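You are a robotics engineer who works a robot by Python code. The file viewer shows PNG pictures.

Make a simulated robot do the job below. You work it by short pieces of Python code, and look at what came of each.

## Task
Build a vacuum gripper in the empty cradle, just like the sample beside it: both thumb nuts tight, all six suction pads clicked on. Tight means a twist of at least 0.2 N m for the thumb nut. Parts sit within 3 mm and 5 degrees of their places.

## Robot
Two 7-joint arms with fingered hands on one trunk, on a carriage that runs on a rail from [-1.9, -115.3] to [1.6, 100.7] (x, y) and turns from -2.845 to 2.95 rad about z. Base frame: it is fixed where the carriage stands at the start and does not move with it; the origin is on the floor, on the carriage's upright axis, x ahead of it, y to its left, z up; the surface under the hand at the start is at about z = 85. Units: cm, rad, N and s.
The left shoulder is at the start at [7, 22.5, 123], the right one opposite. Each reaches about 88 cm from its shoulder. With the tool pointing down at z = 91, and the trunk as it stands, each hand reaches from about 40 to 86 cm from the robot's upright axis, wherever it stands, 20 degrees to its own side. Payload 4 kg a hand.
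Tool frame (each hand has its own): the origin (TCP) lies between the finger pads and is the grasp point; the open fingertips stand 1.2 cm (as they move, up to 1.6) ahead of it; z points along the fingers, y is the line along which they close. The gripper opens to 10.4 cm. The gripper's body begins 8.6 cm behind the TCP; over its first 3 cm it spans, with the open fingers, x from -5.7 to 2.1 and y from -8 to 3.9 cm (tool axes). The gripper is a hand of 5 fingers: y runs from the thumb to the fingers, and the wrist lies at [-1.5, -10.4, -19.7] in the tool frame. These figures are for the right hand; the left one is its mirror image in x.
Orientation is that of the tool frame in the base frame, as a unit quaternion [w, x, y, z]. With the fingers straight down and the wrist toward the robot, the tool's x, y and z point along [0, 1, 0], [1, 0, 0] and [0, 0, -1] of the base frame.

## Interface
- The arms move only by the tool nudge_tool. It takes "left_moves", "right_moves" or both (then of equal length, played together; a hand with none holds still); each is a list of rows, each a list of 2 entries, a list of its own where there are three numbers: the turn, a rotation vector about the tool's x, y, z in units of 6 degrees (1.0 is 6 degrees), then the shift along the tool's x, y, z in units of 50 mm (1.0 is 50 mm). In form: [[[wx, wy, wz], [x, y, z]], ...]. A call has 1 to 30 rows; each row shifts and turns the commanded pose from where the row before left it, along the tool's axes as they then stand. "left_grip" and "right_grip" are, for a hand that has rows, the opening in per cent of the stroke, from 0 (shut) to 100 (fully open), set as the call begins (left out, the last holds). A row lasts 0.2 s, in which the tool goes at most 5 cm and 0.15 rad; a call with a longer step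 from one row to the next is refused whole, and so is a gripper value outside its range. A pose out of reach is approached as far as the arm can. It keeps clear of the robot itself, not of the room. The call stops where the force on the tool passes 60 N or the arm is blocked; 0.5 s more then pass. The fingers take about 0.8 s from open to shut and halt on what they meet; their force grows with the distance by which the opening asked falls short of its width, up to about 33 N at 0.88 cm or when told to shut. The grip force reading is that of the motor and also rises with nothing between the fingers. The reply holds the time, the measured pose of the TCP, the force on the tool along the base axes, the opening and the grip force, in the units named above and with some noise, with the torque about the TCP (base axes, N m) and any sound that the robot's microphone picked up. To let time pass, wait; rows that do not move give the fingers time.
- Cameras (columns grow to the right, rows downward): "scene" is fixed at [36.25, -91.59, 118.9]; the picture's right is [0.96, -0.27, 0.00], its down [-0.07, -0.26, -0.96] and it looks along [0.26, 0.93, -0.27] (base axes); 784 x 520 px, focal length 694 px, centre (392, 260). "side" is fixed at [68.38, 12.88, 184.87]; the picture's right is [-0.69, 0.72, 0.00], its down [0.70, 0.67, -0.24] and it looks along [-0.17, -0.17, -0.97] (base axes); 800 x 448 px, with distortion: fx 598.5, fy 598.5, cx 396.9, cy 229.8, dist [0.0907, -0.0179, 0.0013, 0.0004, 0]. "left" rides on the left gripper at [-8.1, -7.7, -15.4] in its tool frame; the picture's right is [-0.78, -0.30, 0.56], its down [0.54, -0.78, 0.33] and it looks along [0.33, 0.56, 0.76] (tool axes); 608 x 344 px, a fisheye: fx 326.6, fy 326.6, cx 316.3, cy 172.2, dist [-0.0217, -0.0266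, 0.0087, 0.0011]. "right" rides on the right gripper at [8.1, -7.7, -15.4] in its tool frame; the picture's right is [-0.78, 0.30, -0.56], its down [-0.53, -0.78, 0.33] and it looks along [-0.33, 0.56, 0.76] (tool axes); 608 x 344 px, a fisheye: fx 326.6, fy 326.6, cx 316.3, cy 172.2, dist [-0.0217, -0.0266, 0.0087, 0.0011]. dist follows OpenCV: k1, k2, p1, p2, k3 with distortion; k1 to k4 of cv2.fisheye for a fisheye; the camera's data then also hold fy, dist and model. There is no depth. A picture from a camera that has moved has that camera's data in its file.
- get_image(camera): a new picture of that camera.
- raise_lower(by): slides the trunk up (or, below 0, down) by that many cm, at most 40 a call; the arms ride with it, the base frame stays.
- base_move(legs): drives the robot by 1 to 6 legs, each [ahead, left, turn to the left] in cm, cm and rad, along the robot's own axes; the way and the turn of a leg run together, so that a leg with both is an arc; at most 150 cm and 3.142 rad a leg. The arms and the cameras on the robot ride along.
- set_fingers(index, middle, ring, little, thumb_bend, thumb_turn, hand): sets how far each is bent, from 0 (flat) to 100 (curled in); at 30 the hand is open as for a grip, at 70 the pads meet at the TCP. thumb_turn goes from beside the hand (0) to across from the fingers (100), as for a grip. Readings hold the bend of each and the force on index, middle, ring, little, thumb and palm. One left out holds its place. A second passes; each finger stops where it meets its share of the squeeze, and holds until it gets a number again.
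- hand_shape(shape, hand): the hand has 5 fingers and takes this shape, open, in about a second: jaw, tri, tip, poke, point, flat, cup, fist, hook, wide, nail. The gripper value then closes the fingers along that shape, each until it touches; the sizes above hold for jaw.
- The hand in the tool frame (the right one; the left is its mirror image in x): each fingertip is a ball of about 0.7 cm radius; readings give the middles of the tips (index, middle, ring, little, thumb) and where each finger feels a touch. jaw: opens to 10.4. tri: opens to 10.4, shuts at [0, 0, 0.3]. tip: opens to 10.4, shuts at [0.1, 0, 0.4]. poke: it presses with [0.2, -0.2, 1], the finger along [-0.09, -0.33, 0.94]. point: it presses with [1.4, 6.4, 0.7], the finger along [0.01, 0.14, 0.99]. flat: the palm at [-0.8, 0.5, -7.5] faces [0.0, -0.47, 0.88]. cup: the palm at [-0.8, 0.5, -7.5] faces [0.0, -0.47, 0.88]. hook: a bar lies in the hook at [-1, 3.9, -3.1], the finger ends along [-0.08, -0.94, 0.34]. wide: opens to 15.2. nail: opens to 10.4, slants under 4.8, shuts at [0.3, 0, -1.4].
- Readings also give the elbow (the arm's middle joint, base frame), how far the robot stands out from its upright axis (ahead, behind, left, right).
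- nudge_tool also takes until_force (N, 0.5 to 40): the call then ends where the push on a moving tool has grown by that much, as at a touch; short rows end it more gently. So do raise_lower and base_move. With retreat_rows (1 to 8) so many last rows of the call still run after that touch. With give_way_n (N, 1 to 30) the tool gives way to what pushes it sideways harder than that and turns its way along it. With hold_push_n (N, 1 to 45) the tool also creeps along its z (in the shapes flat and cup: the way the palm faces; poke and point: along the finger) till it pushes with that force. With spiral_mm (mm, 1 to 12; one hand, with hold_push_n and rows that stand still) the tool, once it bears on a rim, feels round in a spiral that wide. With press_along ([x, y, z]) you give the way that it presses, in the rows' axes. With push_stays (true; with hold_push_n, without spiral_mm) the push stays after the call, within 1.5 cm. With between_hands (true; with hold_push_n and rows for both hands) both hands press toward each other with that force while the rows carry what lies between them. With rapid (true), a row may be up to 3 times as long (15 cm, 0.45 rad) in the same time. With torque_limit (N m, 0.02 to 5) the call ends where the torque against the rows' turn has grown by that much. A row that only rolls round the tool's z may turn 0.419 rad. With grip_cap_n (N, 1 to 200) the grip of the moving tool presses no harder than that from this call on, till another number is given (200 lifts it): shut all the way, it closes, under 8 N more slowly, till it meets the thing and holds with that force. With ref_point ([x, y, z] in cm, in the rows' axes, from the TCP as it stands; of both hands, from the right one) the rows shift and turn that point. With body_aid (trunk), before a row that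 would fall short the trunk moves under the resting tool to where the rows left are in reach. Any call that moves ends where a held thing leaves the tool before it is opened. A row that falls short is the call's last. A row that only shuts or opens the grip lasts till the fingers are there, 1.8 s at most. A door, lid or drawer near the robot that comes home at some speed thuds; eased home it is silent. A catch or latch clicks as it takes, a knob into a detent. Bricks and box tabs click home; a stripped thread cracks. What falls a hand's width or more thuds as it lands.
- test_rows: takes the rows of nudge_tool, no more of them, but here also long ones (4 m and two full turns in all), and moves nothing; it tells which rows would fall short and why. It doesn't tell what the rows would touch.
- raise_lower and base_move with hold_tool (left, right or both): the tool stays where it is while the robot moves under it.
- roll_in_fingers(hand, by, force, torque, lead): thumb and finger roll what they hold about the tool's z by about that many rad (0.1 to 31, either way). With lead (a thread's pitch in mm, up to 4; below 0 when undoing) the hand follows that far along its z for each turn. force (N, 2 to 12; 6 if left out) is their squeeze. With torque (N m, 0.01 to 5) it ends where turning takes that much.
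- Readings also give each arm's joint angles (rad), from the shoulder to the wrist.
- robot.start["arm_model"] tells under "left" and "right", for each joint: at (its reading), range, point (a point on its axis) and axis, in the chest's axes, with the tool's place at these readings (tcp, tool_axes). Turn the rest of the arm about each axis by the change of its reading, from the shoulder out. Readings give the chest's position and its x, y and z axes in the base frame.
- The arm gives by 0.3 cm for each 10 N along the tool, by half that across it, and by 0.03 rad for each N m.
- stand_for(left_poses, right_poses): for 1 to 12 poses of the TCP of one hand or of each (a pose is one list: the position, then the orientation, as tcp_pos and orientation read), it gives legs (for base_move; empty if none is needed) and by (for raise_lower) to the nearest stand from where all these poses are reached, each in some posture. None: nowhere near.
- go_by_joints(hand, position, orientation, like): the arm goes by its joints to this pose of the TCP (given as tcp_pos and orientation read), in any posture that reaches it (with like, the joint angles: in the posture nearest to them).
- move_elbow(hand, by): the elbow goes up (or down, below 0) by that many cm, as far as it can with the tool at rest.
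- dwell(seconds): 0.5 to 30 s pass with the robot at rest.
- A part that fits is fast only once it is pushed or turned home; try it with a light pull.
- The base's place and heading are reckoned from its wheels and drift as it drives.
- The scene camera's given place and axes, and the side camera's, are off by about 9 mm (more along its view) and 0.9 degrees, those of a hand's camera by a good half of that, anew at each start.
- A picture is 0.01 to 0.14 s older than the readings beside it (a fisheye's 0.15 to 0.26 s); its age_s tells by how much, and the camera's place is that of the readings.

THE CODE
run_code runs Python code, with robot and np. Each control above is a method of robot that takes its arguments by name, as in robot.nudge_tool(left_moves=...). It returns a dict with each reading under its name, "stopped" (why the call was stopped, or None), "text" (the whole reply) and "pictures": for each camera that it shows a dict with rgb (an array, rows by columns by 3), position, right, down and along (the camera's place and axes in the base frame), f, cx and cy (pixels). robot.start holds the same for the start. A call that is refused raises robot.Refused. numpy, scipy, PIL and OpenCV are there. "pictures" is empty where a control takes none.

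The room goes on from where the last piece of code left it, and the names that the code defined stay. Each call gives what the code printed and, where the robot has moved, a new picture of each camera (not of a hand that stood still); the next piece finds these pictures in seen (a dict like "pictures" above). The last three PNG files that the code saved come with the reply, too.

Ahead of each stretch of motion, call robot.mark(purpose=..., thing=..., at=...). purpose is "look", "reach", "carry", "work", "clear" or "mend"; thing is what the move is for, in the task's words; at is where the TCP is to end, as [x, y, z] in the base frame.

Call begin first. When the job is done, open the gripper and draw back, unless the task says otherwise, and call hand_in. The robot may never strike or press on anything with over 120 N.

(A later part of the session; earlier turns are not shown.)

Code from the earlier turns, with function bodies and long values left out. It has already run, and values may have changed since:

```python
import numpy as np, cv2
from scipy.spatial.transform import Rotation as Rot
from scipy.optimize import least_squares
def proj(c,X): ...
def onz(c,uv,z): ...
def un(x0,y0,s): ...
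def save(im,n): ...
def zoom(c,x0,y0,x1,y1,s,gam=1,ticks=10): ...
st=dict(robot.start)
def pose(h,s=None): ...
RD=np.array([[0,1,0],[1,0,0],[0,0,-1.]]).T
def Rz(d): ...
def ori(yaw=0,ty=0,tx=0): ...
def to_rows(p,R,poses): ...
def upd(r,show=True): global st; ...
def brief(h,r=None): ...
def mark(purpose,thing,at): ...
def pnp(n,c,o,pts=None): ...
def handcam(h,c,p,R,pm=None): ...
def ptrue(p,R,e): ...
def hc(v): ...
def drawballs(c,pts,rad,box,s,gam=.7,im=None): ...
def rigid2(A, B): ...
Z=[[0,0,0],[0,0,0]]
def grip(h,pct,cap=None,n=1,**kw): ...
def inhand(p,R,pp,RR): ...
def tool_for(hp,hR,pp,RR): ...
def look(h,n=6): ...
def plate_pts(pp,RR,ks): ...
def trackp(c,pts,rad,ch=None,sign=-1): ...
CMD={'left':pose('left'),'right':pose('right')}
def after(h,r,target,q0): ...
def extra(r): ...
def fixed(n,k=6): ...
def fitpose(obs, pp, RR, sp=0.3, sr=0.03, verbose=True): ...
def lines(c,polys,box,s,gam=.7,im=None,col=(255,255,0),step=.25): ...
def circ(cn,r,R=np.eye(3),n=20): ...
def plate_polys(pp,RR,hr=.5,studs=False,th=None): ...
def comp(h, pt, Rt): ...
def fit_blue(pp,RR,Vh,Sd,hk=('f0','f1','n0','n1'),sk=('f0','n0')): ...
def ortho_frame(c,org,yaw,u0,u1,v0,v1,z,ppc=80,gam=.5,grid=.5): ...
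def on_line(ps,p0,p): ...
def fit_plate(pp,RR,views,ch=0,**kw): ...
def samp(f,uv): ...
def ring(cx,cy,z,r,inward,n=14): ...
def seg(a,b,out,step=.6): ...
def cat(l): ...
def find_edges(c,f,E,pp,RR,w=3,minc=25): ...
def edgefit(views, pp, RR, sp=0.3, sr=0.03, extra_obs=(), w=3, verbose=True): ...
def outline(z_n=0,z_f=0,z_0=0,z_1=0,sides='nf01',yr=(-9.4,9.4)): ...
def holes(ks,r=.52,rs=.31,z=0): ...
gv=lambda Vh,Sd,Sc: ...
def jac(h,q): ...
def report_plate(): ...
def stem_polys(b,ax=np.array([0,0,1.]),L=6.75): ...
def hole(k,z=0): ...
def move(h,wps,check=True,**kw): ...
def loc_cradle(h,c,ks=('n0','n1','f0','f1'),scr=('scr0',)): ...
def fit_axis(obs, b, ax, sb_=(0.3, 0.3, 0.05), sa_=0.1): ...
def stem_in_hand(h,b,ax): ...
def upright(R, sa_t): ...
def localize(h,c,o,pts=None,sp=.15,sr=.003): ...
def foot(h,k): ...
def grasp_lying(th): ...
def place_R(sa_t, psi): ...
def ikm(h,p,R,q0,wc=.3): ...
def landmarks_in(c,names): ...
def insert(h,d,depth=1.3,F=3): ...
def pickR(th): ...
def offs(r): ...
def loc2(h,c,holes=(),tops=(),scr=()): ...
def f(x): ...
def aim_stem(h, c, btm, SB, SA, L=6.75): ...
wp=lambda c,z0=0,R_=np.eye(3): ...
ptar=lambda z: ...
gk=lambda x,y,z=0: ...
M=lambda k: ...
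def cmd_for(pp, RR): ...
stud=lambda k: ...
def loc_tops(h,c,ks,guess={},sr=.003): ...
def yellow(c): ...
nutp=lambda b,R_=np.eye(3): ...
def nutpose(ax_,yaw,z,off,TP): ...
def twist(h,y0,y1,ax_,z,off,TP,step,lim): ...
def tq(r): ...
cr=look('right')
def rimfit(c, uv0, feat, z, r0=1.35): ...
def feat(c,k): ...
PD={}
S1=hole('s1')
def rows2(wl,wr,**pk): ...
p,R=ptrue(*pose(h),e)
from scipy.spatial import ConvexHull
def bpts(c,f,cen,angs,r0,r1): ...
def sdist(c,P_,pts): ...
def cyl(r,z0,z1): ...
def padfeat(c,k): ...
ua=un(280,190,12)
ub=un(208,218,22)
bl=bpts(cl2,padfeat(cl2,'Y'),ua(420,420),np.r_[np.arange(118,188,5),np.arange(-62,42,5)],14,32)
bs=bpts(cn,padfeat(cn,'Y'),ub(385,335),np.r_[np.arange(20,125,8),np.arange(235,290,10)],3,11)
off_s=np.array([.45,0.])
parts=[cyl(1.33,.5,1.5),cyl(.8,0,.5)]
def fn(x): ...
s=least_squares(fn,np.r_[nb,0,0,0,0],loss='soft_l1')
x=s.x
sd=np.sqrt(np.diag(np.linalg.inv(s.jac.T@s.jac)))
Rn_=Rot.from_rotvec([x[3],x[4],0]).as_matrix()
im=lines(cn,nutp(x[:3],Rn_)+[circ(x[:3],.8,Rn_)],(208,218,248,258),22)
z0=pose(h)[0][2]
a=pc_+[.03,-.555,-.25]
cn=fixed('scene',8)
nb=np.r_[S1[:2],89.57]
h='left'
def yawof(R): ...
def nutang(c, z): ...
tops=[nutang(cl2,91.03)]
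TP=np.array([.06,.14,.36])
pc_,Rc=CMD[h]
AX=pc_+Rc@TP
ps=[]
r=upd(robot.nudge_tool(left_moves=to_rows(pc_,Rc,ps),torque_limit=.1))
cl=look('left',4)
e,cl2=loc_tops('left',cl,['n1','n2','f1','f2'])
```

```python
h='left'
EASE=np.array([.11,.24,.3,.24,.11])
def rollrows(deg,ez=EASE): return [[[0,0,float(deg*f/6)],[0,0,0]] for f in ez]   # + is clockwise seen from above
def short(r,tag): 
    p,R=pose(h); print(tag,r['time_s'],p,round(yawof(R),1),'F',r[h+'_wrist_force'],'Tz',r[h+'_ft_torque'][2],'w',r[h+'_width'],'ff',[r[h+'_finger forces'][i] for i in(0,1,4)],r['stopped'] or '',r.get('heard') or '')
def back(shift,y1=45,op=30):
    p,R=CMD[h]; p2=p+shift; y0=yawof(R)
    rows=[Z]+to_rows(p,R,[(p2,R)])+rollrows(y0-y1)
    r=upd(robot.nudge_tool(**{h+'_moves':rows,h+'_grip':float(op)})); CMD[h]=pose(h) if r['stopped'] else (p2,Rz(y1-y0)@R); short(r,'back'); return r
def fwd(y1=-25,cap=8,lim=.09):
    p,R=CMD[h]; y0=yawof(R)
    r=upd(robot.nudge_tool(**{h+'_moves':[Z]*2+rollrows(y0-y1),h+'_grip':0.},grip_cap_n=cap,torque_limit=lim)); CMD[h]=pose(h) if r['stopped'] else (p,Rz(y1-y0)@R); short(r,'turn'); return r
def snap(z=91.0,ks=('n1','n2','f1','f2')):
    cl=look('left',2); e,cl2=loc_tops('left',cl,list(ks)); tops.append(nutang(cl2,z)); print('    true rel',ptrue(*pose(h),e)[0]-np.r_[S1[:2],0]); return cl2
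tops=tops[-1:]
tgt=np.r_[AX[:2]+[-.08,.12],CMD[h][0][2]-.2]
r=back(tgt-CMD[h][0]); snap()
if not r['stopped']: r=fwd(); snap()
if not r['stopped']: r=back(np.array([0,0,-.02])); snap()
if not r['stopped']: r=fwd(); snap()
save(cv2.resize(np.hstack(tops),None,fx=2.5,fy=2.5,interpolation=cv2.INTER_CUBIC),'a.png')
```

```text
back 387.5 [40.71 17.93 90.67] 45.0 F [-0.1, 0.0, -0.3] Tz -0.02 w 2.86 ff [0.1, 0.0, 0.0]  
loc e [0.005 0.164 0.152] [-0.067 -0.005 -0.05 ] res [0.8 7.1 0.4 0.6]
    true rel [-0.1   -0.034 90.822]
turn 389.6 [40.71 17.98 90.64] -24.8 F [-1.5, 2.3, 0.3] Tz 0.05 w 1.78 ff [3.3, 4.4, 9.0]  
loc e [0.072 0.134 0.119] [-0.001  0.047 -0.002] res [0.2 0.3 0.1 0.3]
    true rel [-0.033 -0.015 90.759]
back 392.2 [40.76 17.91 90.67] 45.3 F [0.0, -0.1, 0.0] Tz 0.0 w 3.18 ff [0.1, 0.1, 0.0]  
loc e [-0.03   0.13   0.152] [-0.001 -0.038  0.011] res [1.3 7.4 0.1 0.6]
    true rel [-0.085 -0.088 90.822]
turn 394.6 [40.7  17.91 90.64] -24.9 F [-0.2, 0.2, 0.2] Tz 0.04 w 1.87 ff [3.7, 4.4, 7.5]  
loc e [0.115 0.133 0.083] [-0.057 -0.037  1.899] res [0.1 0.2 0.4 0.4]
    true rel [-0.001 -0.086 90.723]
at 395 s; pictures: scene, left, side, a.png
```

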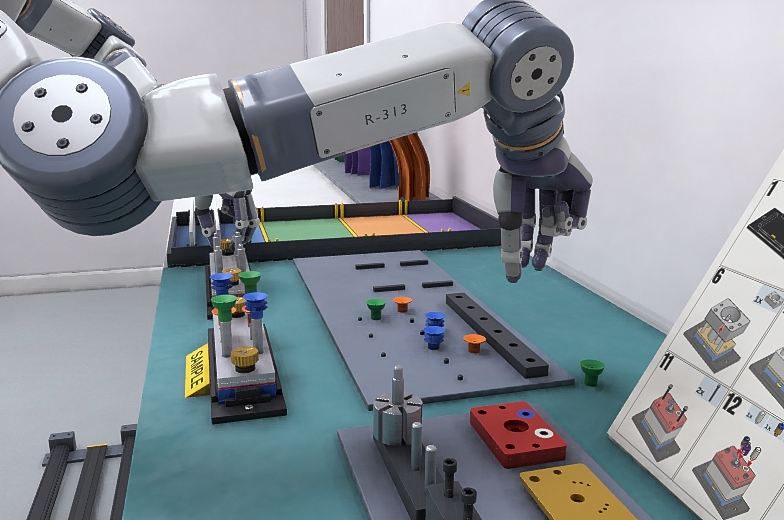

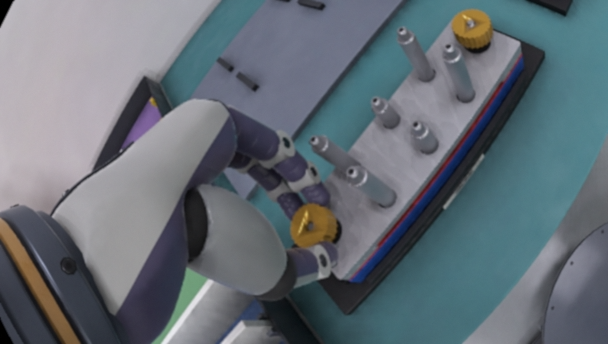

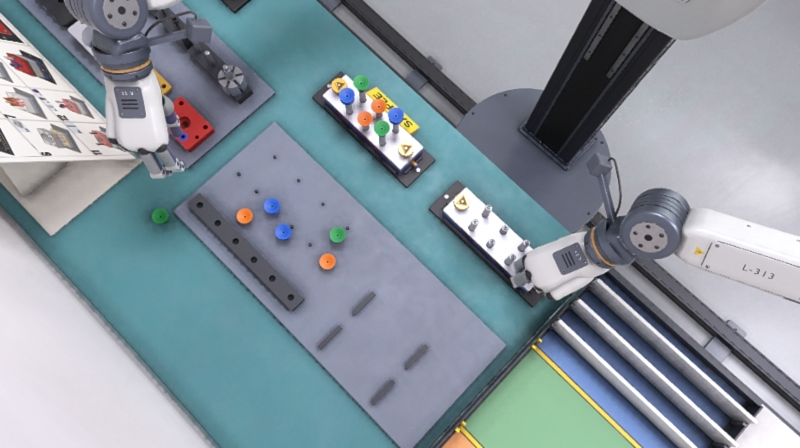

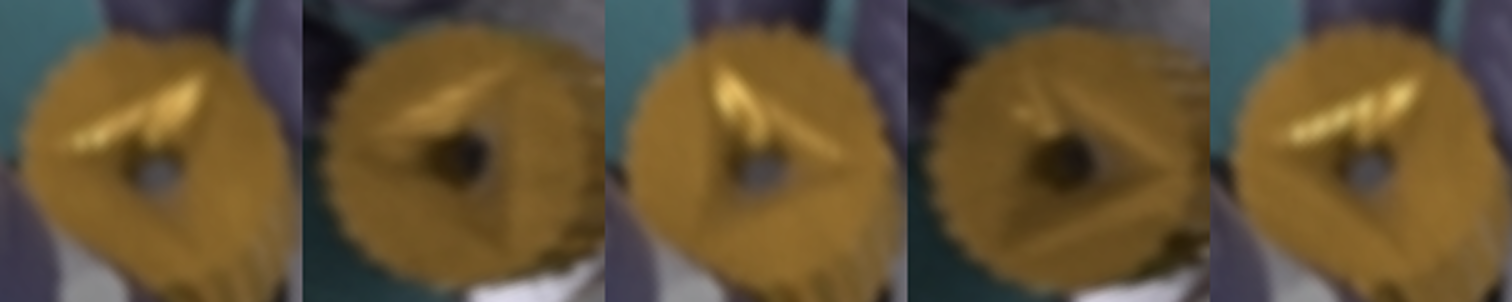

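```python
import io,contextlib
def nut_z():
    c=fixed('scene',4); return c
tops=[]; zs=[zoom(fixed('scene',4),213,228,243,260,10,.7)]
for i in range(10):
    r=back(np.array([0,0,-.015]))
    if r['stopped']: break
    r=fwd()
    with contextlib.redirect_stdout(io.StringIO()): snap(90.9)
    if r['stopped'] or r['left_ft_torque'][2]>.09 or r['left_width']<1.5: break
zs.append(zoom(fixed('scene',4),213,228,243,260,10,.7))
save(cv2.resize(np.hstack(tops),None,fx=1.3,fy=1.3,interpolation=cv2.INTER_CUBIC),'a.png'); save(np.hstack(zs),'b.png')
```

```text
back 397.2 [40.88 18.03 90.76] 45.3 F [-0.2, 0.1, 0.8] Tz 0.0 w 2.96 ff [0.1, 0.1, 0.0]  
turn 399.4 [40.74 17.93 90.72] -24.9 F [-3.6, 0.8, 0.6] Tz 0.01 w 1.8 ff [2.3, 4.4, 8.7]  
back 402.2 [40.78 17.94 90.76] 44.9 F [-0.2, 0.1, 0.3] Tz -0.01 w 2.98 ff [0.0, 0.1, 0.1]  
turn 404.6 [40.81 18.05 90.71] -25.1 F [-1.4, 0.9, 0.6] Tz 0.0 w 1.91 ff [4.0, 3.6, 9.1]  
back 407.1 [40.78 17.87 90.69] 45.1 F [-1.0, 0.2, 0.3] Tz -0.03 w 2.87 ff [0.1, 0.0, 0.1]  
turn 409.8 [40.8  18.01 90.65] -24.9 F [-2.3, 0.8, 0.2] Tz 0.02 w 1.78 ff [4.1, 3.1, 9.3]  
back 412.2 [40.86 17.99 90.68] 45.1 F [0.2, 0.3, 0.0] Tz 0.02 w 3.29 ff [0.1, 0.1, 0.1]  
turn 414.6 [40.9  18.01 90.64] -25.2 F [-1.4, 2.0, 0.8] Tz 0.02 w 2.16 ff [2.1, 4.6, 7.4]  
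back 417.3 [40.84 17.95 90.63] 45.0 F [-0.4, 0.9, 0.0] Tz 0.0 w 3.01 ff [0.0, 0.0, 0.0]  
turn 419.9 [40.71 18.26 90.54] -24.9 F [-0.4, 0.1, -0.3] Tz 0.06 w 2.01 ff [2.6, 4.4, 7.4]  
back 422.2 [40.91 17.84 90.71] 45.1 F [1.0, -0.1, -0.7] Tz 0.0 w 3.04 ff [0.1, 0.0, 0.1]  
turn 424.4 [40.67 18.19 90.62] -24.9 F [-1.9, 0.2, -1.0] Tz 0.06 w 2.11 ff [2.2, 3.7, 6.5]  
back 426.9 [40.73 17.88 90.65] 45.1 F [-0.6, 0.3, 0.6] Tz -0.02 w 3.08 ff [0.1, 0.0, 0.0]  
turn 429.1 [40.8  18.05 90.61] -24.7 F [-1.9, 0.1, 0.5] Tz -0.01 w 2.09 ff [2.1, 2.7, 5.5]  
back 431.6 [40.75 17.81 90.61] 45.0 F [-0.8, 0.3, 0.3] Tz -0.01 w 3.23 ff [0.0, 0.1, 0.0]  
turn 433.8 [40.73 18.01 90.62] -24.9 F [-0.3, 0.4, 0.9] Tz 0.06 w 2.01 ff [2.7, 5.1, 6.6]  
back 436.2 [40.85 18.12 90.68] 45.0 F [-0.2, -0.2, 0.2] Tz -0.03 w 3.09 ff [0.0, 0.0, 0.1]  
turn 438.8 [40.85 18.15 90.64] -24.7 F [-2.1, 1.5, -0.1] Tz 0.01 w 2.16 ff [2.7, 4.0, 7.4]  
back 441.3 [40.75 17.96 90.54] 45.1 F [-0.1, -0.1, 0.6] Tz 0.01 w 3.05 ff [0.0, 0.1, 0.0]  
turn 443.6 [40.75 18.01 90.52] -24.9 F [-3.5, 0.7, 0.3] Tz 0.02 w 2.11 ff [2.9, 3.7, 7.5]
at 444 s; pictures: scene, side, a.png, b.png
```

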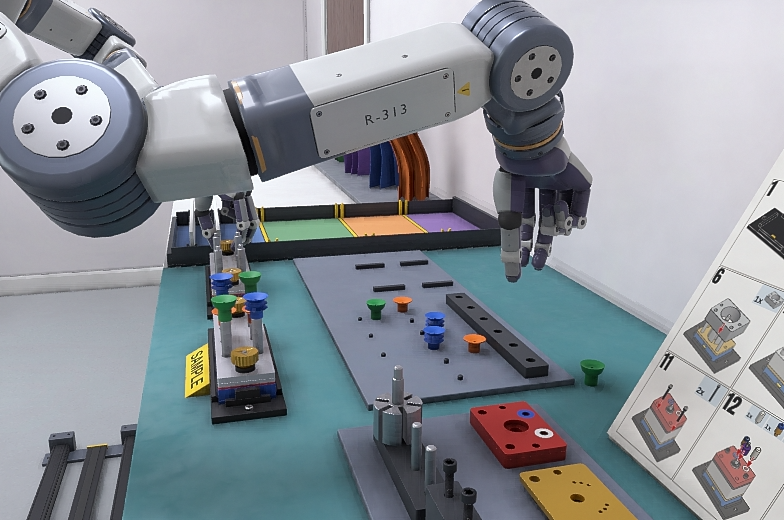

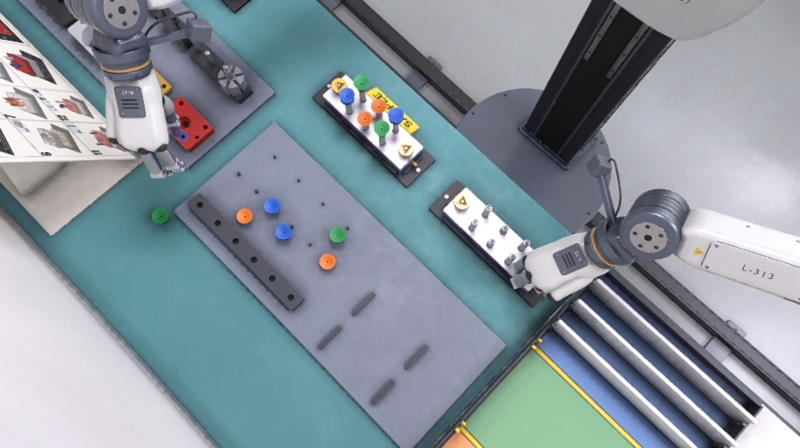

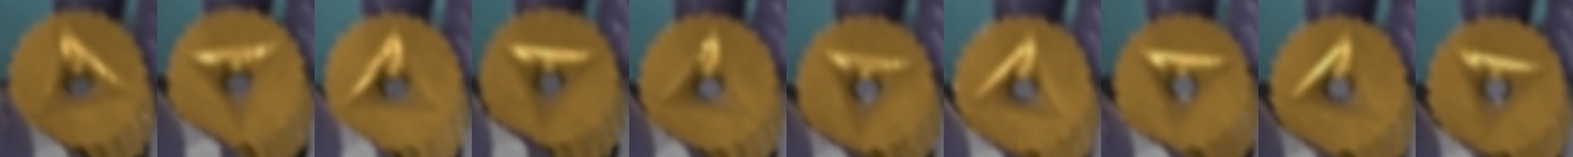

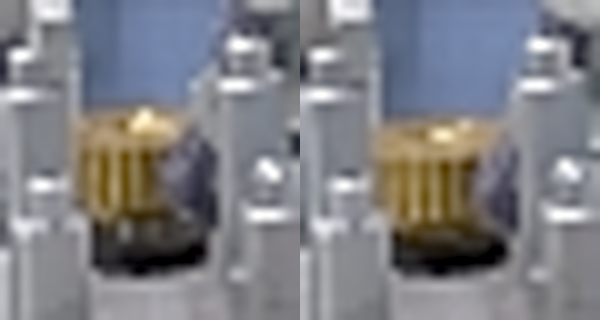

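```python
tops=[]; zs=zs[-1:]
for i in range(9):
    r=back(np.array([-.03 if i==0 else 0,0,-.012]))
    if r['stopped']: break
    r=fwd()
    with contextlib.redirect_stdout(io.StringIO()): snap(90.7)
    if r['stopped'] or r['left_ft_torque'][2]>.085 or r['left_width']<1.5: break
zs.append(zoom(fixed('scene',4),213,228,243,260,10,.7))
save(cv2.resize(np.hstack(tops),None,fx=1.4,fy=1.4,interpolation=cv2.INTER_CUBIC),'a.png'); save(np.hstack(zs),'b.png'); brief(h); print(st['left_touch'])
```

```text
back 446.1 [40.75 17.97 90.34] 45.2 F [-0.2, -0.4, 0.5] Tz 0.0 w 3.0 ff [0.0, 0.1, 0.0]  
turn 448.1 [40.71 18.01 90.59] -24.7 F [-1.6, -1.1, -0.3] Tz 0.03 w 2.0 ff [3.0, 3.8, 7.8]  
back 450.7 [40.8  17.94 90.42] 45.2 F [-0.2, -0.5, -0.2] Tz 0.0 w 2.91 ff [0.0, 0.0, 0.0]  
turn 452.9 [40.8  17.99 90.4 ] -25.2 F [-2.8, 1.2, -0.3] Tz 0.02 w 1.95 ff [2.5, 3.4, 8.1]  
back 455.6 [40.63 17.98 90.55] 45.3 F [0.4, -0.8, -0.1] Tz 0.0 w 3.0 ff [0.0, 0.0, 0.1]  
turn 458.1 [40.62 17.99 90.57] -25.2 F [-1.7, 0.4, 0.4] Tz 0.02 w 2.06 ff [2.9, 3.3, 7.8]  
back 460.6 [40.8  17.95 90.58] 45.0 F [-0.1, -0.1, 0.1] Tz -0.01 w 3.0 ff [0.0, 0.1, 0.0]  
turn 462.8 [40.81 18.   90.52] -24.8 F [-2.4, 2.7, 0.6] Tz 0.01 w 2.04 ff [3.0, 3.4, 8.2]  
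back 465.3 [40.68 17.95 90.56] 45.1 F [-0.2, -0.5, -0.5] Tz -0.02 w 3.0 ff [0.0, 0.1, 0.1]  
turn 467.9 [40.68 18.   90.48] -24.8 F [-0.9, 2.3, 0.8] Tz 0.02 w 2.06 ff [2.7, 4.0, 7.3]  
back 470.5 [40.71 17.94 90.55] 45.4 F [-1.1, 0.2, -0.2] Tz 0.0 w 3.0 ff [0.0, 0.0, 0.1]  
turn 472.5 [40.77 18.01 90.48] -24.9 F [-0.9, 1.7, 0.0] Tz 0.03 w 1.95 ff [2.7, 4.8, 7.9]  
back 475.1 [40.86 18.05 90.57] 45.1 F [0.5, 0.5, -0.8] Tz 0.02 w 3.04 ff [0.0, 0.0, 0.1]  
turn 477.4 [40.68 18.01 90.48] -25.1 F [-2.9, 2.5, 0.6] Tz 0.01 w 1.87 ff [2.1, 3.8, 8.2]  
back 479.9 [40.71 17.95 90.38] 45.0 F [0.1, -0.2, -0.9] Tz -0.01 w 3.3 ff [0.0, 0.1, 0.0]  
turn 482.4 [40.7  18.   90.42] -25.1 F [-1.6, 0.7, 0.7] Tz 0.03 w 2.21 ff [1.9, 3.2, 6.7]  
back 485.0 [40.68 17.91 90.43] 45.2 F [-0.4, -0.4, 0.4] Tz -0.01 w 3.2 ff [0.0, 0.0, 0.0]  
turn 487.4 [40.67 17.96 90.42] -25.1 F [-0.2, -0.2, 0.5] Tz 0.03 w 1.94 ff [3.3, 5.2, 7.6]  
left t 487.4 stop: None pos [40.67 17.96 90.42] rot(vs down,deg) [  0.163   0.    -25.066] F [-0.2, -0.2, 0.5] T [-0.02, 0.01, 0.03] w 1.94 gf 8.3
   tips [[-0.9, 1.71, 0.45], [0.82, 1.69, 0.47], [2.47, -0.59, -6.5], [3.7, -0.51, -7.03], [-0.13, -1.9, 0.3]] ff [3.3, 5.2, 0.0, 0.0, 7.6, 0.0] q [1.044, 1.1, -1.756, 2.248, 0.321, -0.881, 1.159] chest z 130.54
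[[-0.52, 1.29, 0.38], [0.73, 1.33, 0.36], None, None, [-0.18, -1.19, 0.28]]
at 487 s; pictures: scene, side, a.png, b.png
```

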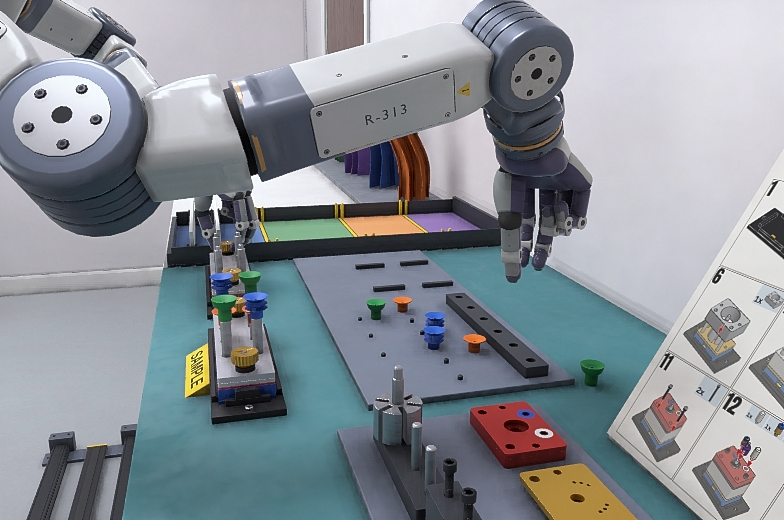

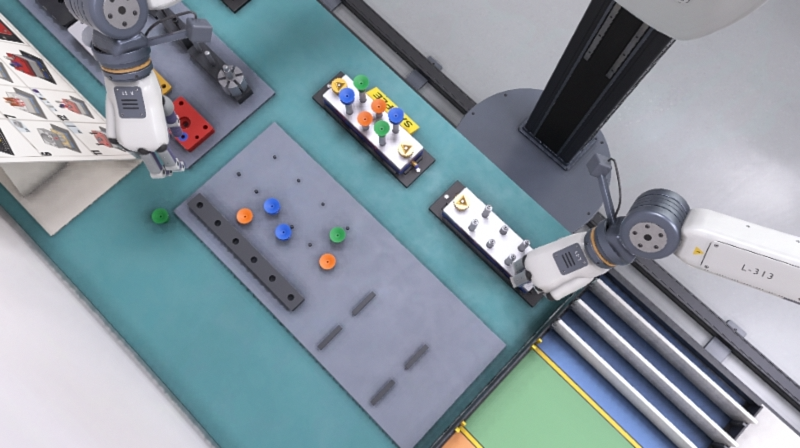

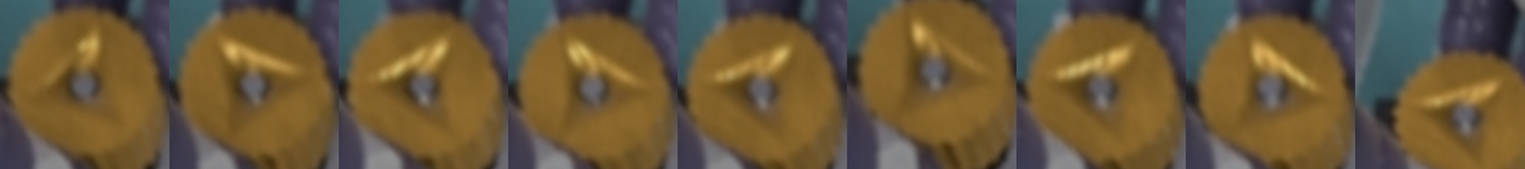

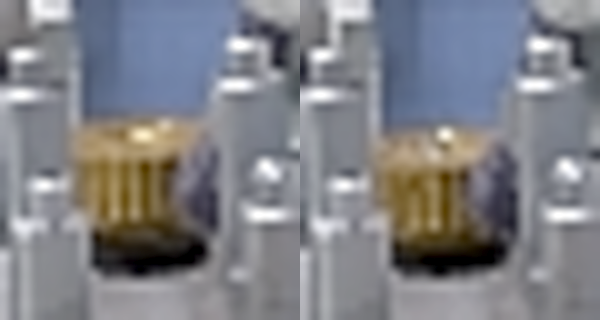

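```python
tops=tops[-1:]; zs=zs[-1:]
for i in range(4):
    r=back(np.array([0,0,-.01]))
    if r['stopped']: break
    r=fwd()
    with contextlib.redirect_stdout(io.StringIO()): snap(90.65)
    if r['stopped'] or r['left_ft_torque'][2]>.075 or r['left_width']<1.5: break
zs.append(zoom(fixed('scene',4),213,228,243,260,10,.7))
save(cv2.resize(np.hstack(tops),None,fx=2.4,fy=2.4,interpolation=cv2.INTER_CUBIC),'a.png'); save(np.hstack(zs),'b.png'); brief(h); print(st['left_touch'])
```

```text
back 489.9 [40.8  17.87 90.55] 45.2 F [-0.4, -0.6, -0.4] Tz -0.03 w 3.04 ff [0.0, 0.0, 0.0]  
turn 492.1 [40.9  17.84 90.43] -24.9 F [-0.9, -0.3, -0.4] Tz 0.01 w 1.91 ff [2.1, 4.2, 7.3]  
back 494.6 [40.73 17.86 90.39] 45.1 F [0.7, -0.4, 0.2] Tz -0.01 w 3.15 ff [0.0, 0.0, 0.0]  
turn 497.2 [40.78 17.88 90.38] -24.7 F [-2.7, -0.4, 0.4] Tz 0.08 w 2.03 ff [2.4, 3.3, 8.3]  
left t 497.2 stop: None pos [40.78 17.88 90.38] rot(vs down,deg) [  0.163   0.    -24.75 ] F [-2.7, -0.4, 0.4] T [-0.04, -0.02, 0.08] w 2.03 gf 7.9
   tips [[-0.85, 1.65, 0.37], [0.86, 1.63, 0.38], [2.46, -0.51, -6.57], [3.71, -0.62, -7.12], [-0.2, -1.83, 0.33]] ff [2.4, 3.3, 0.1, 0.0, 8.3, 0.0] q [1.052, 1.1, -1.758, 2.25, 0.33, -0.885, 1.161] chest z 130.48
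[[-0.5, 1.14, 0.39], [0.65, 1.14, 0.37], None, None, [-0.02, -1.26, 0.32]]
at 497 s; pictures: scene, side, a.png, b.png
```

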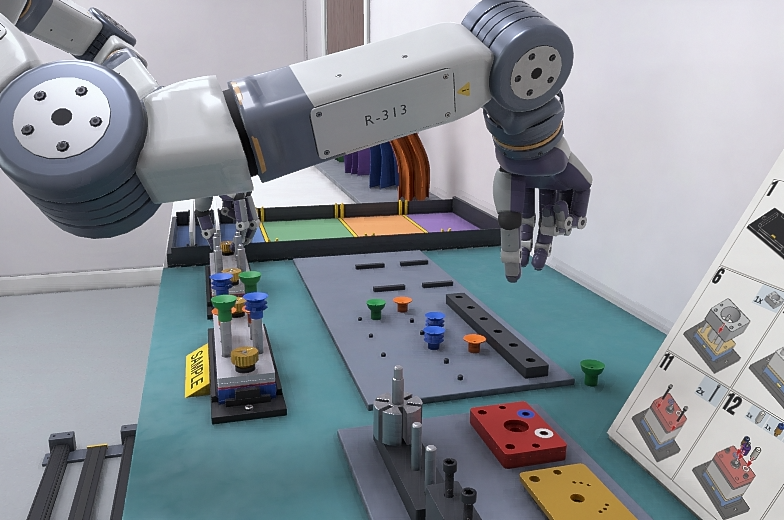

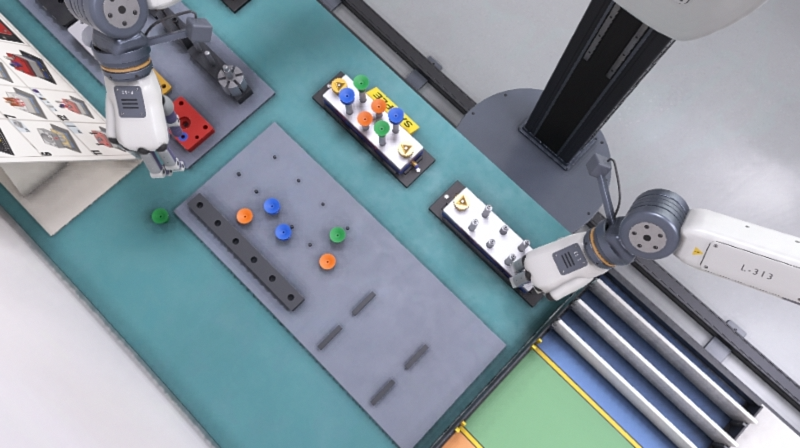

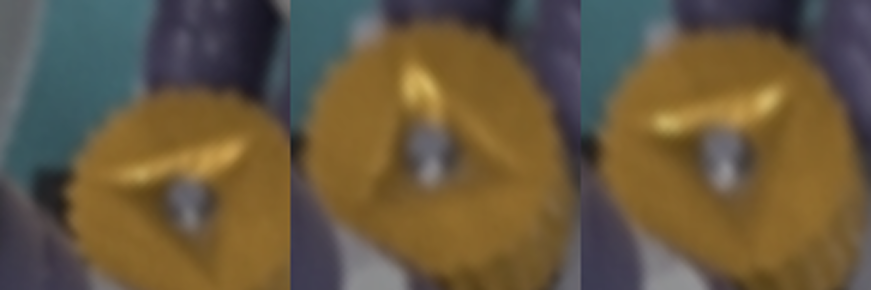

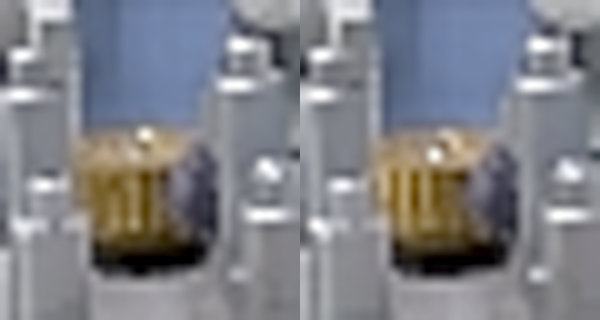

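```python
tops=tops[-1:]
r=back(np.array([0,.03,-.03]),y1=35)
p,R=CMD[h]
r=grip(h,0,cap=23,n=1)
rows=rollrows(57,np.ones(19)/19)
r=upd(robot.nudge_tool(left_moves=rows,torque_limit=.23)); CMD[h]=pose(h) if r['stopped'] else (p,Rz(-57)@R); brief(h); extra(r); print(st['left_touch'])
snap(90.62)
save(cv2.resize(np.hstack(tops),None,fx=4,fy=4,interpolation=cv2.INTER_CUBIC),'a.png')
```

```text
back 499.6 [40.77 17.91 90.45] 35.1 F [0.4, -0.4, 0.4] Tz -0.02 w 3.21 ff [0.1, 0.1, 0.1]  
left t 501.1 stop: None pos [40.68 17.97 90.44] rot(vs down,deg) [-0.165 -0.329 34.718] F [-0.6, -1.1, 0.7] T [-0.02, 0.01, -0.01] w 1.85 gf 22.7
   tips [[-0.86, 1.56, 0.38], [0.92, 1.55, 0.34], [2.45, -0.66, -6.1], [3.62, -0.79, -6.66], [0.0, -1.67, 0.28]] ff [8.5, 10.5, 0.0, 0.1, 20.4, 0.0] q [0.852, 0.771, -1.55, 2.218, 0.288, -1.808, 2.025] chest z 130.52
left t 506.1 stop: None pos [40.76 18.11 90.36] rot(vs down,deg) [  0.244  -0.244 -21.189] F [-2.7, 0.7, -0.9] T [0.0, 0.04, 0.22] w 1.8 gf 23.2
   tips [[-0.86, 1.56, 0.38], [1.0, 1.51, 0.3], [2.49, -0.46, -6.47], [3.67, -0.48, -7.03], [-0.11, -1.74, 0.32]] ff [9.6, 13.1, 0.1, 0.0, 23.0, 0.0] q [1.035, 1.086, -1.752, 2.257, 0.293, -0.939, 1.232] chest z 130.55
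[[-0.72, 1.2, 0.29], [0.68, 1.22, 0.36], None, None, [0.0, -1.17, 0.42]]
loc e [0.054 0.071 0.034] [-0.111 -0.027  1.248] res [0.1 0.1 0.3 0.6]
    true rel [-0.001  0.052 90.394]
at 506 s; pictures: scene, left, side, a.png
```

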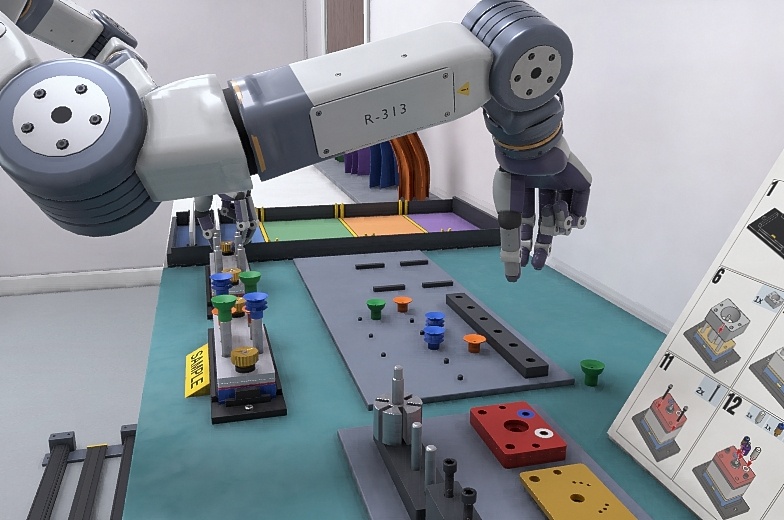

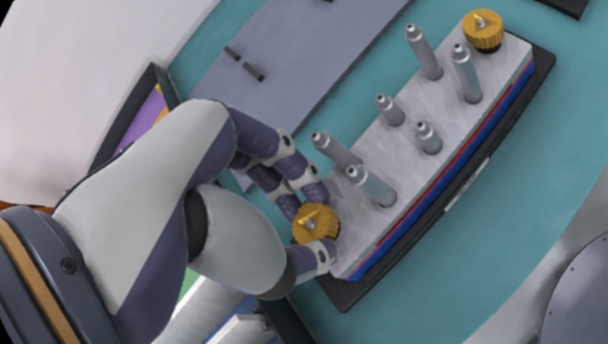

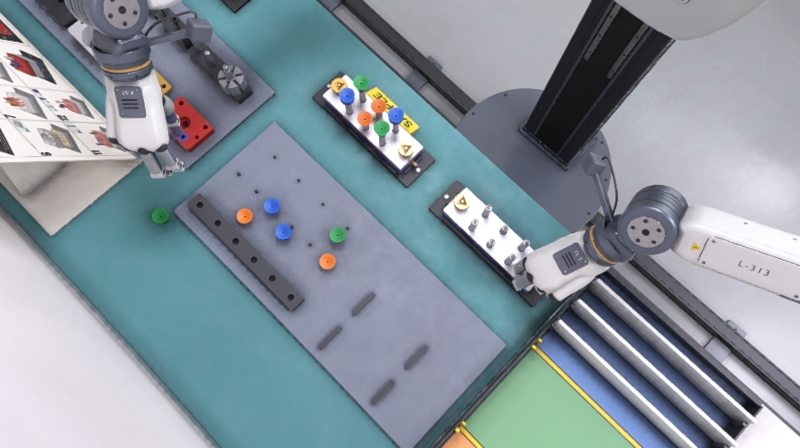

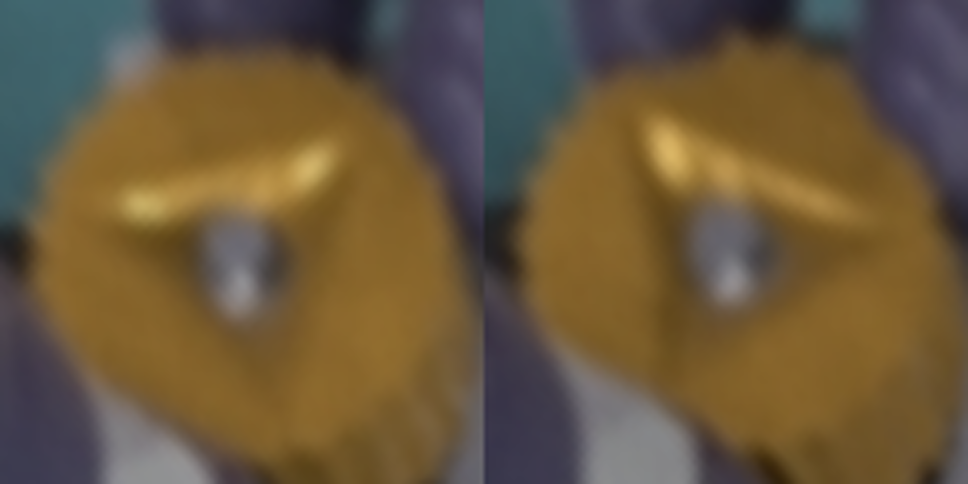

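```python
tops=tops[-1:]
r=back(np.array([0,-.03,0]),y1=22)
p,R=CMD[h]
r=grip(h,0,cap=25,n=1); T0=r['left_ft_torque'][2]
rows=rollrows(36,np.ones(12)/12)
r=upd(robot.nudge_tool(left_moves=rows,torque_limit=.27)); CMD[h]=pose(h) if r['stopped'] else (p,Rz(-36)@R); brief(h); extra(r); print(st['left_touch'])
snap(90.62)
save(cv2.resize(np.hstack(tops),None,fx=4,fy=4,interpolation=cv2.INTER_CUBIC),'a.png')
```

```text
back 508.6 [40.79 18.01 90.38] 22.2 F [0.1, -0.1, 0.1] Tz -0.03 w 3.28 ff [0.1, 0.0, 0.0]  
left t 509.8 stop: None pos [40.79 17.98 90.37] rot(vs down,deg) [ 0.082 -0.245 22.016] F [-0.2, -0.4, 0.5] T [0.04, -0.01, -0.11] w 2.11 gf 19.9
   tips [[-0.76, 1.58, 0.38], [0.93, 1.52, 0.43], [2.56, -0.65, -5.87], [3.6, -0.78, -6.33], [-0.02, -1.81, 0.2]] ff [5.9, 8.1, 0.0, 0.0, 13.9, 0.0] q [0.878, 0.848, -1.597, 2.257, 0.241, -1.639, 1.859] chest z 130.58
left t 514.2 stop: stopped in row 12 (left hand): the torque grew by the amount asked; the commanded pose is now the measured one pos [40.74 18.06 90.34] rot(vs down,deg) [ 0.487 -0.487 -9.083] F [-0.4, 0.7, 0.3] T [0.0, 0.0, 0.27] w 1.88 gf 24.7
   tips [[-0.75, 1.57, 0.25], [1.0, 1.51, 0.37], [2.48, -0.37, -6.68], [3.64, -0.46, -7.0], [0.05, -1.78, 0.18]] ff [10.7, 18.1, 0.0, 0.0, 25.5, 0.0] q [0.965, 1.033, -1.698, 2.281, 0.222, -1.148, 1.435] chest z 130.49
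   > stopped in row 12 (left hand): the torque grew by the amount asked; the commanded pose is now the measured one
[[-0.61, 1.18, 0.25], [0.58, 1.23, 0.35], None, None, [-0.04, -1.26, 0.24]]
loc e [-0.024  0.086  0.139] [-0.07   0.052 -0.111] res [0.1 0.5 0.4 0.3]
    true rel [-0.099  0.018 90.479]
at 514 s; pictures: scene, left, side, a.png
```

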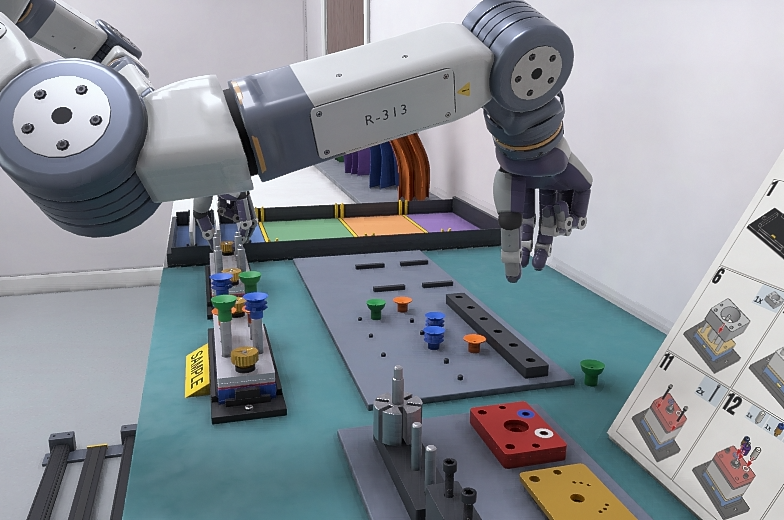

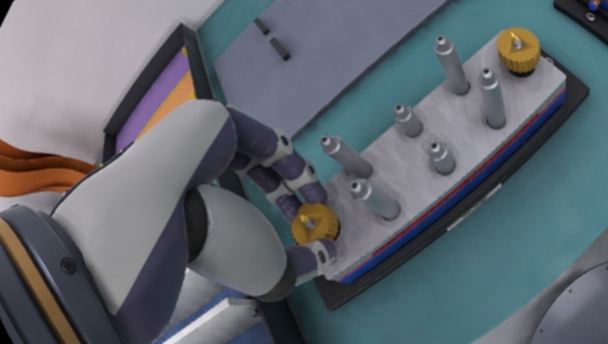

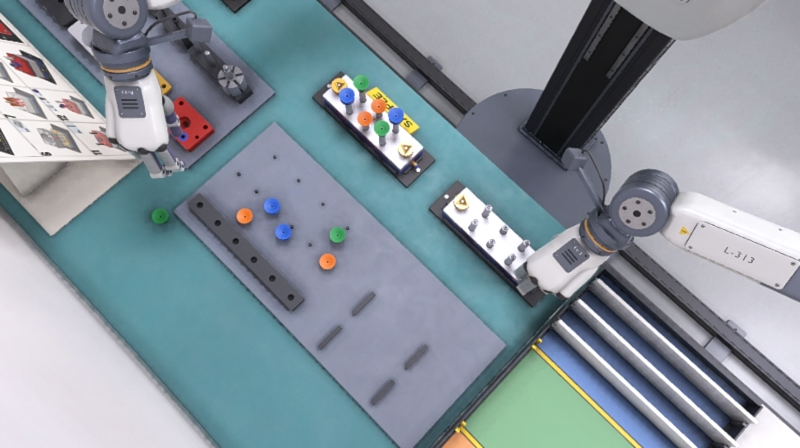

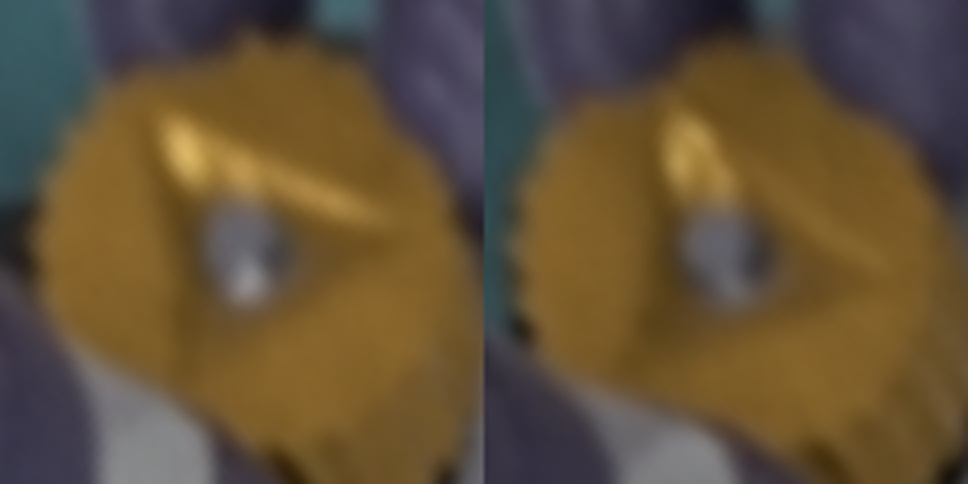

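```python
h='left'; p,R=CMD[h]
park=np.array([50,33,103.])
mark('clear','thumb nut',park)
r=move(h,[(p+[0,0,5.5],R),(p+[3,5,10],ori(-15)),(park,ori(-20))],grip=34,pre=3,vmax=3.2,acc=.8,rnd=2.)
cs=fixed('side',6)
u_=un(130,140,5)
print('rack near edge',onz(cs,[u_(348,266),u_(870,795)],87.2))
h='right'
TPR=np.array([0,.08,.36])
PH={'O':1.65,'G':2.3,'B':2.3}
def padb(k): return PD[k]-[0,0,PH[k[0]]]
def padp(b,k,R_=np.eye(3)): 
    H=PH[k[0]]; b=np.array(b); return [circ(b+R_@[0,0,H],1.3,R_,28),circ(b,.65,R_,14)]
def graspP(k,yaw,dz=-.12): R_=ori(yaw); return PD[k]+[0,0,dz]-R_@TPR,R_
pg,Rg=graspP('O1',72)
mark('reach','suction pad',pg)
r=move(h,[(pg+[0,-1,6],Rg),(pg+[0,0,1.6],Rg)],vmax=3,acc=.8,hold=2)
def view_pad(b,k,R_=np.eye(3),e=None,half=60):
    global cr,cn,cs
    cr=look('right',5); cn=fixed('scene',6); p,R=pose('right')
    if e is not None: p,R=ptrue(p,R,e); cr=handcam('right',cr,p,R)
    tw=p+np.array(st['right_fingertips'])[[0,1,4]]@R.T
    uv=proj(cr,np.array(b)+[0,0,PH[k[0]]])[0]; x0,y0=int(uv[0])-half,int(uv[1])-half; bx=(x0,y0,x0+2*half,y0+2*half); s=840//(2*half)
    im=lines(cr,padp(b,k,R_),bx,s); im=drawballs(cr,tw,.7,bx,s,im=im); save(im,'a.png')
    uv=proj(cn,np.array(b)+[0,0,PH[k[0]]])[0]; x0,y0=int(uv[0])-35,int(uv[1])-35; bx=(x0,y0,x0+70,y0+60)
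    im=lines(cn,padp(b,k,R_),bx,12); im=drawballs(cn,tw,.7,bx,12,im=im); save(im,'b.png')
view_pad(padb('O1'),'O1')
print(rimfit(cr,proj(cr,PD['O1'])[0],padfeat(cr,'O'),PD['O1'][2]),PD['O1'])
```

```text
left t 518.2 stop: None pos [ 49.99  32.73 102.96] rot(vs down,deg) [ -0.244   0.244 -20.617] F [-0.5, 0.1, 0.2] T [-0.01, -0.03, 0.03] w 3.68 gf 0.0
   tips [[-0.91, 2.4, 0.25], [0.83, 2.55, 0.39], [2.5, -0.71, -5.56], [3.54, -0.81, -6.09], [0.02, -2.47, 0.35]] ff [0.1, 0.0, 0.1, 0.1, 0.0, 0.0] q [1.285, 1.395, -1.503, 2.035, 1.189, -0.794, 0.408] chest z 130.49
   err [-0.01 -0.27 -0.04] [-0.197  0.282 -0.617]
rack near edge [[ 69.046 -30.973  87.2  ]
 [ 69.41   -5.692  87.2  ]]
right t 520.4 stop: None pos [ 66.6  -22.93  88.72] rot(vs down,deg) [ 0.26   0.087 71.941] F [-0.3, 0.2, -0.1] T [-0.02, 0.0, 0.03] w 3.51 gf 0.1
   tips [[0.81, 2.52, 0.45], [-0.95, 2.51, 0.43], [-2.57, -0.67, -5.59], [-3.57, -0.83, -6.2], [-0.01, -2.61, 0.36]] ff [0.0, 0.1, 0.1, 0.0, 0.0, 0.1] q [0.874, 0.349, -0.454, 0.756, 1.187, -1.342, -1.306] chest z 130.49
   err [ 0.017 -0.21  -0.64 ] [ 0.149  0.208 -0.058]
   > left_mean force: [-0.16, -0.58, 0.0]
   > right_mean force: [0.63, 0.29, -0.17]
(array([ 66.699, -22.864,  87.52 ]), np.float64(1.3114776214801638), np.float64(0.026006382141750557)) [ 66.608 -22.644  87.52 ]
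at 520 s; pictures: scene, right, left, side, a.png, b.png
```

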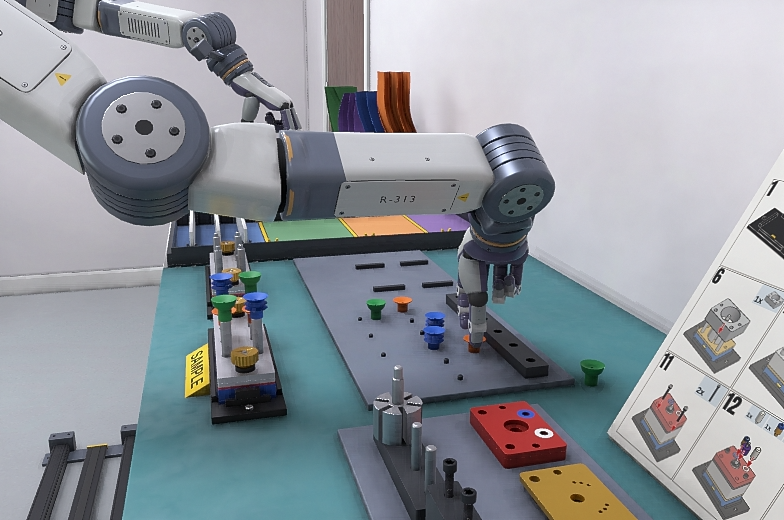

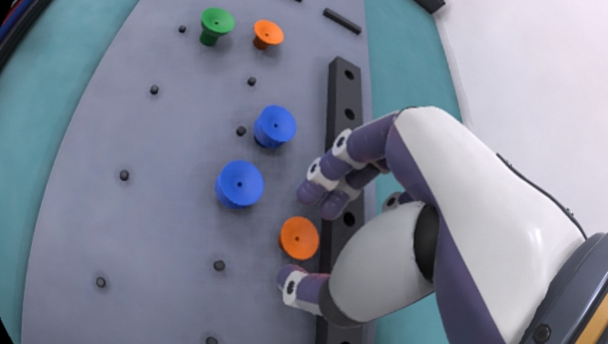

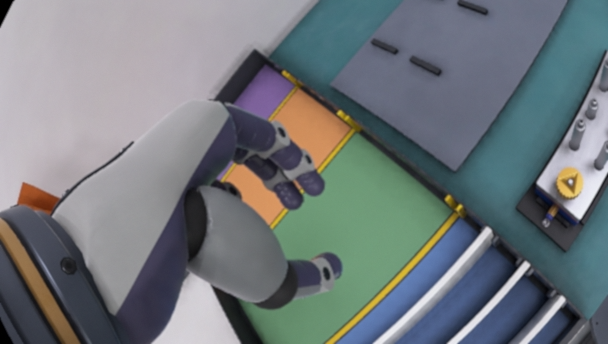

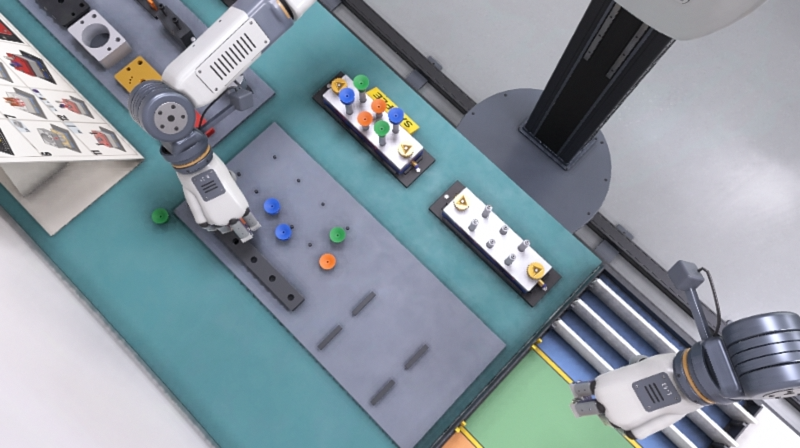

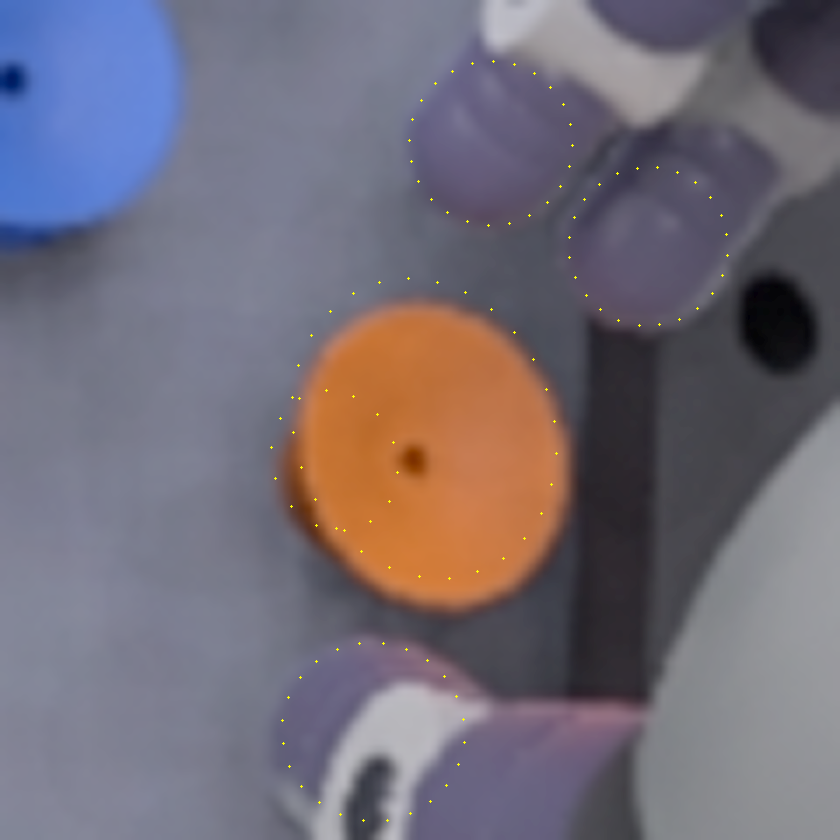

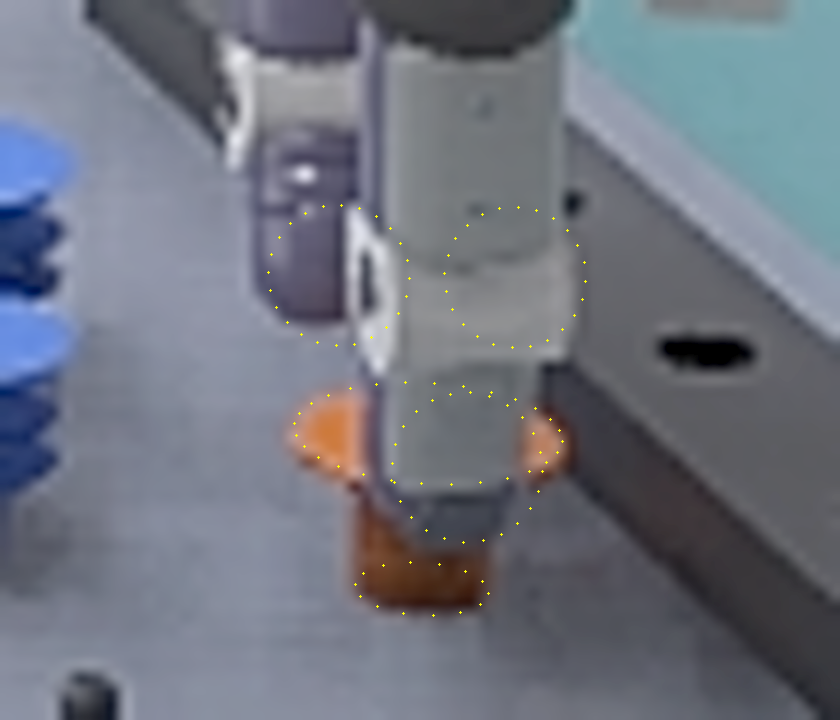

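```python
def loc_pads(c,ks,sr=.003):
    o={};pts={}
    for k in ks:
        X,r_,sd=rimfit(c,proj(c,PD[k])[0],padfeat(c,k[0]),PD[k][2]); o[k]=proj(c,X)[0]; pts[k]=PD[k]; print('  ',k,X-PD[k],round(r_,3),round(sd,3))
    e=localize('right',c,o,pts,sp=.2,sr=sr); return e
e=loc_pads(cr,['O1','O2','G2','B1','B2'])
print(ptrue(*pose('right'),e)[0],pg)
view_pad(padb('O1'),'O1',e=e)
```

```text
O1 [ 0.091 -0.22   0.   ] 1.311 0.026
   O2 [ 0.089 -0.344  0.   ] 1.298 0.018
   G2 [ 0.133 -0.258  0.   ] 1.293 0.021
   B1 [ 0.098 -0.271  0.   ] 1.329 0.079
   B2 [ 0.12  -0.239  0.   ] 1.299 0.074
loc e [-0.128  0.211  0.063] [ 0.018 -0.024  0.011] res [0.2 0.3 0.2 0.5 0.3]
[ 66.472 -22.719  88.783] [ 66.583 -22.72   87.76 ]
at 520 s; pictures: a.png, b.png
```

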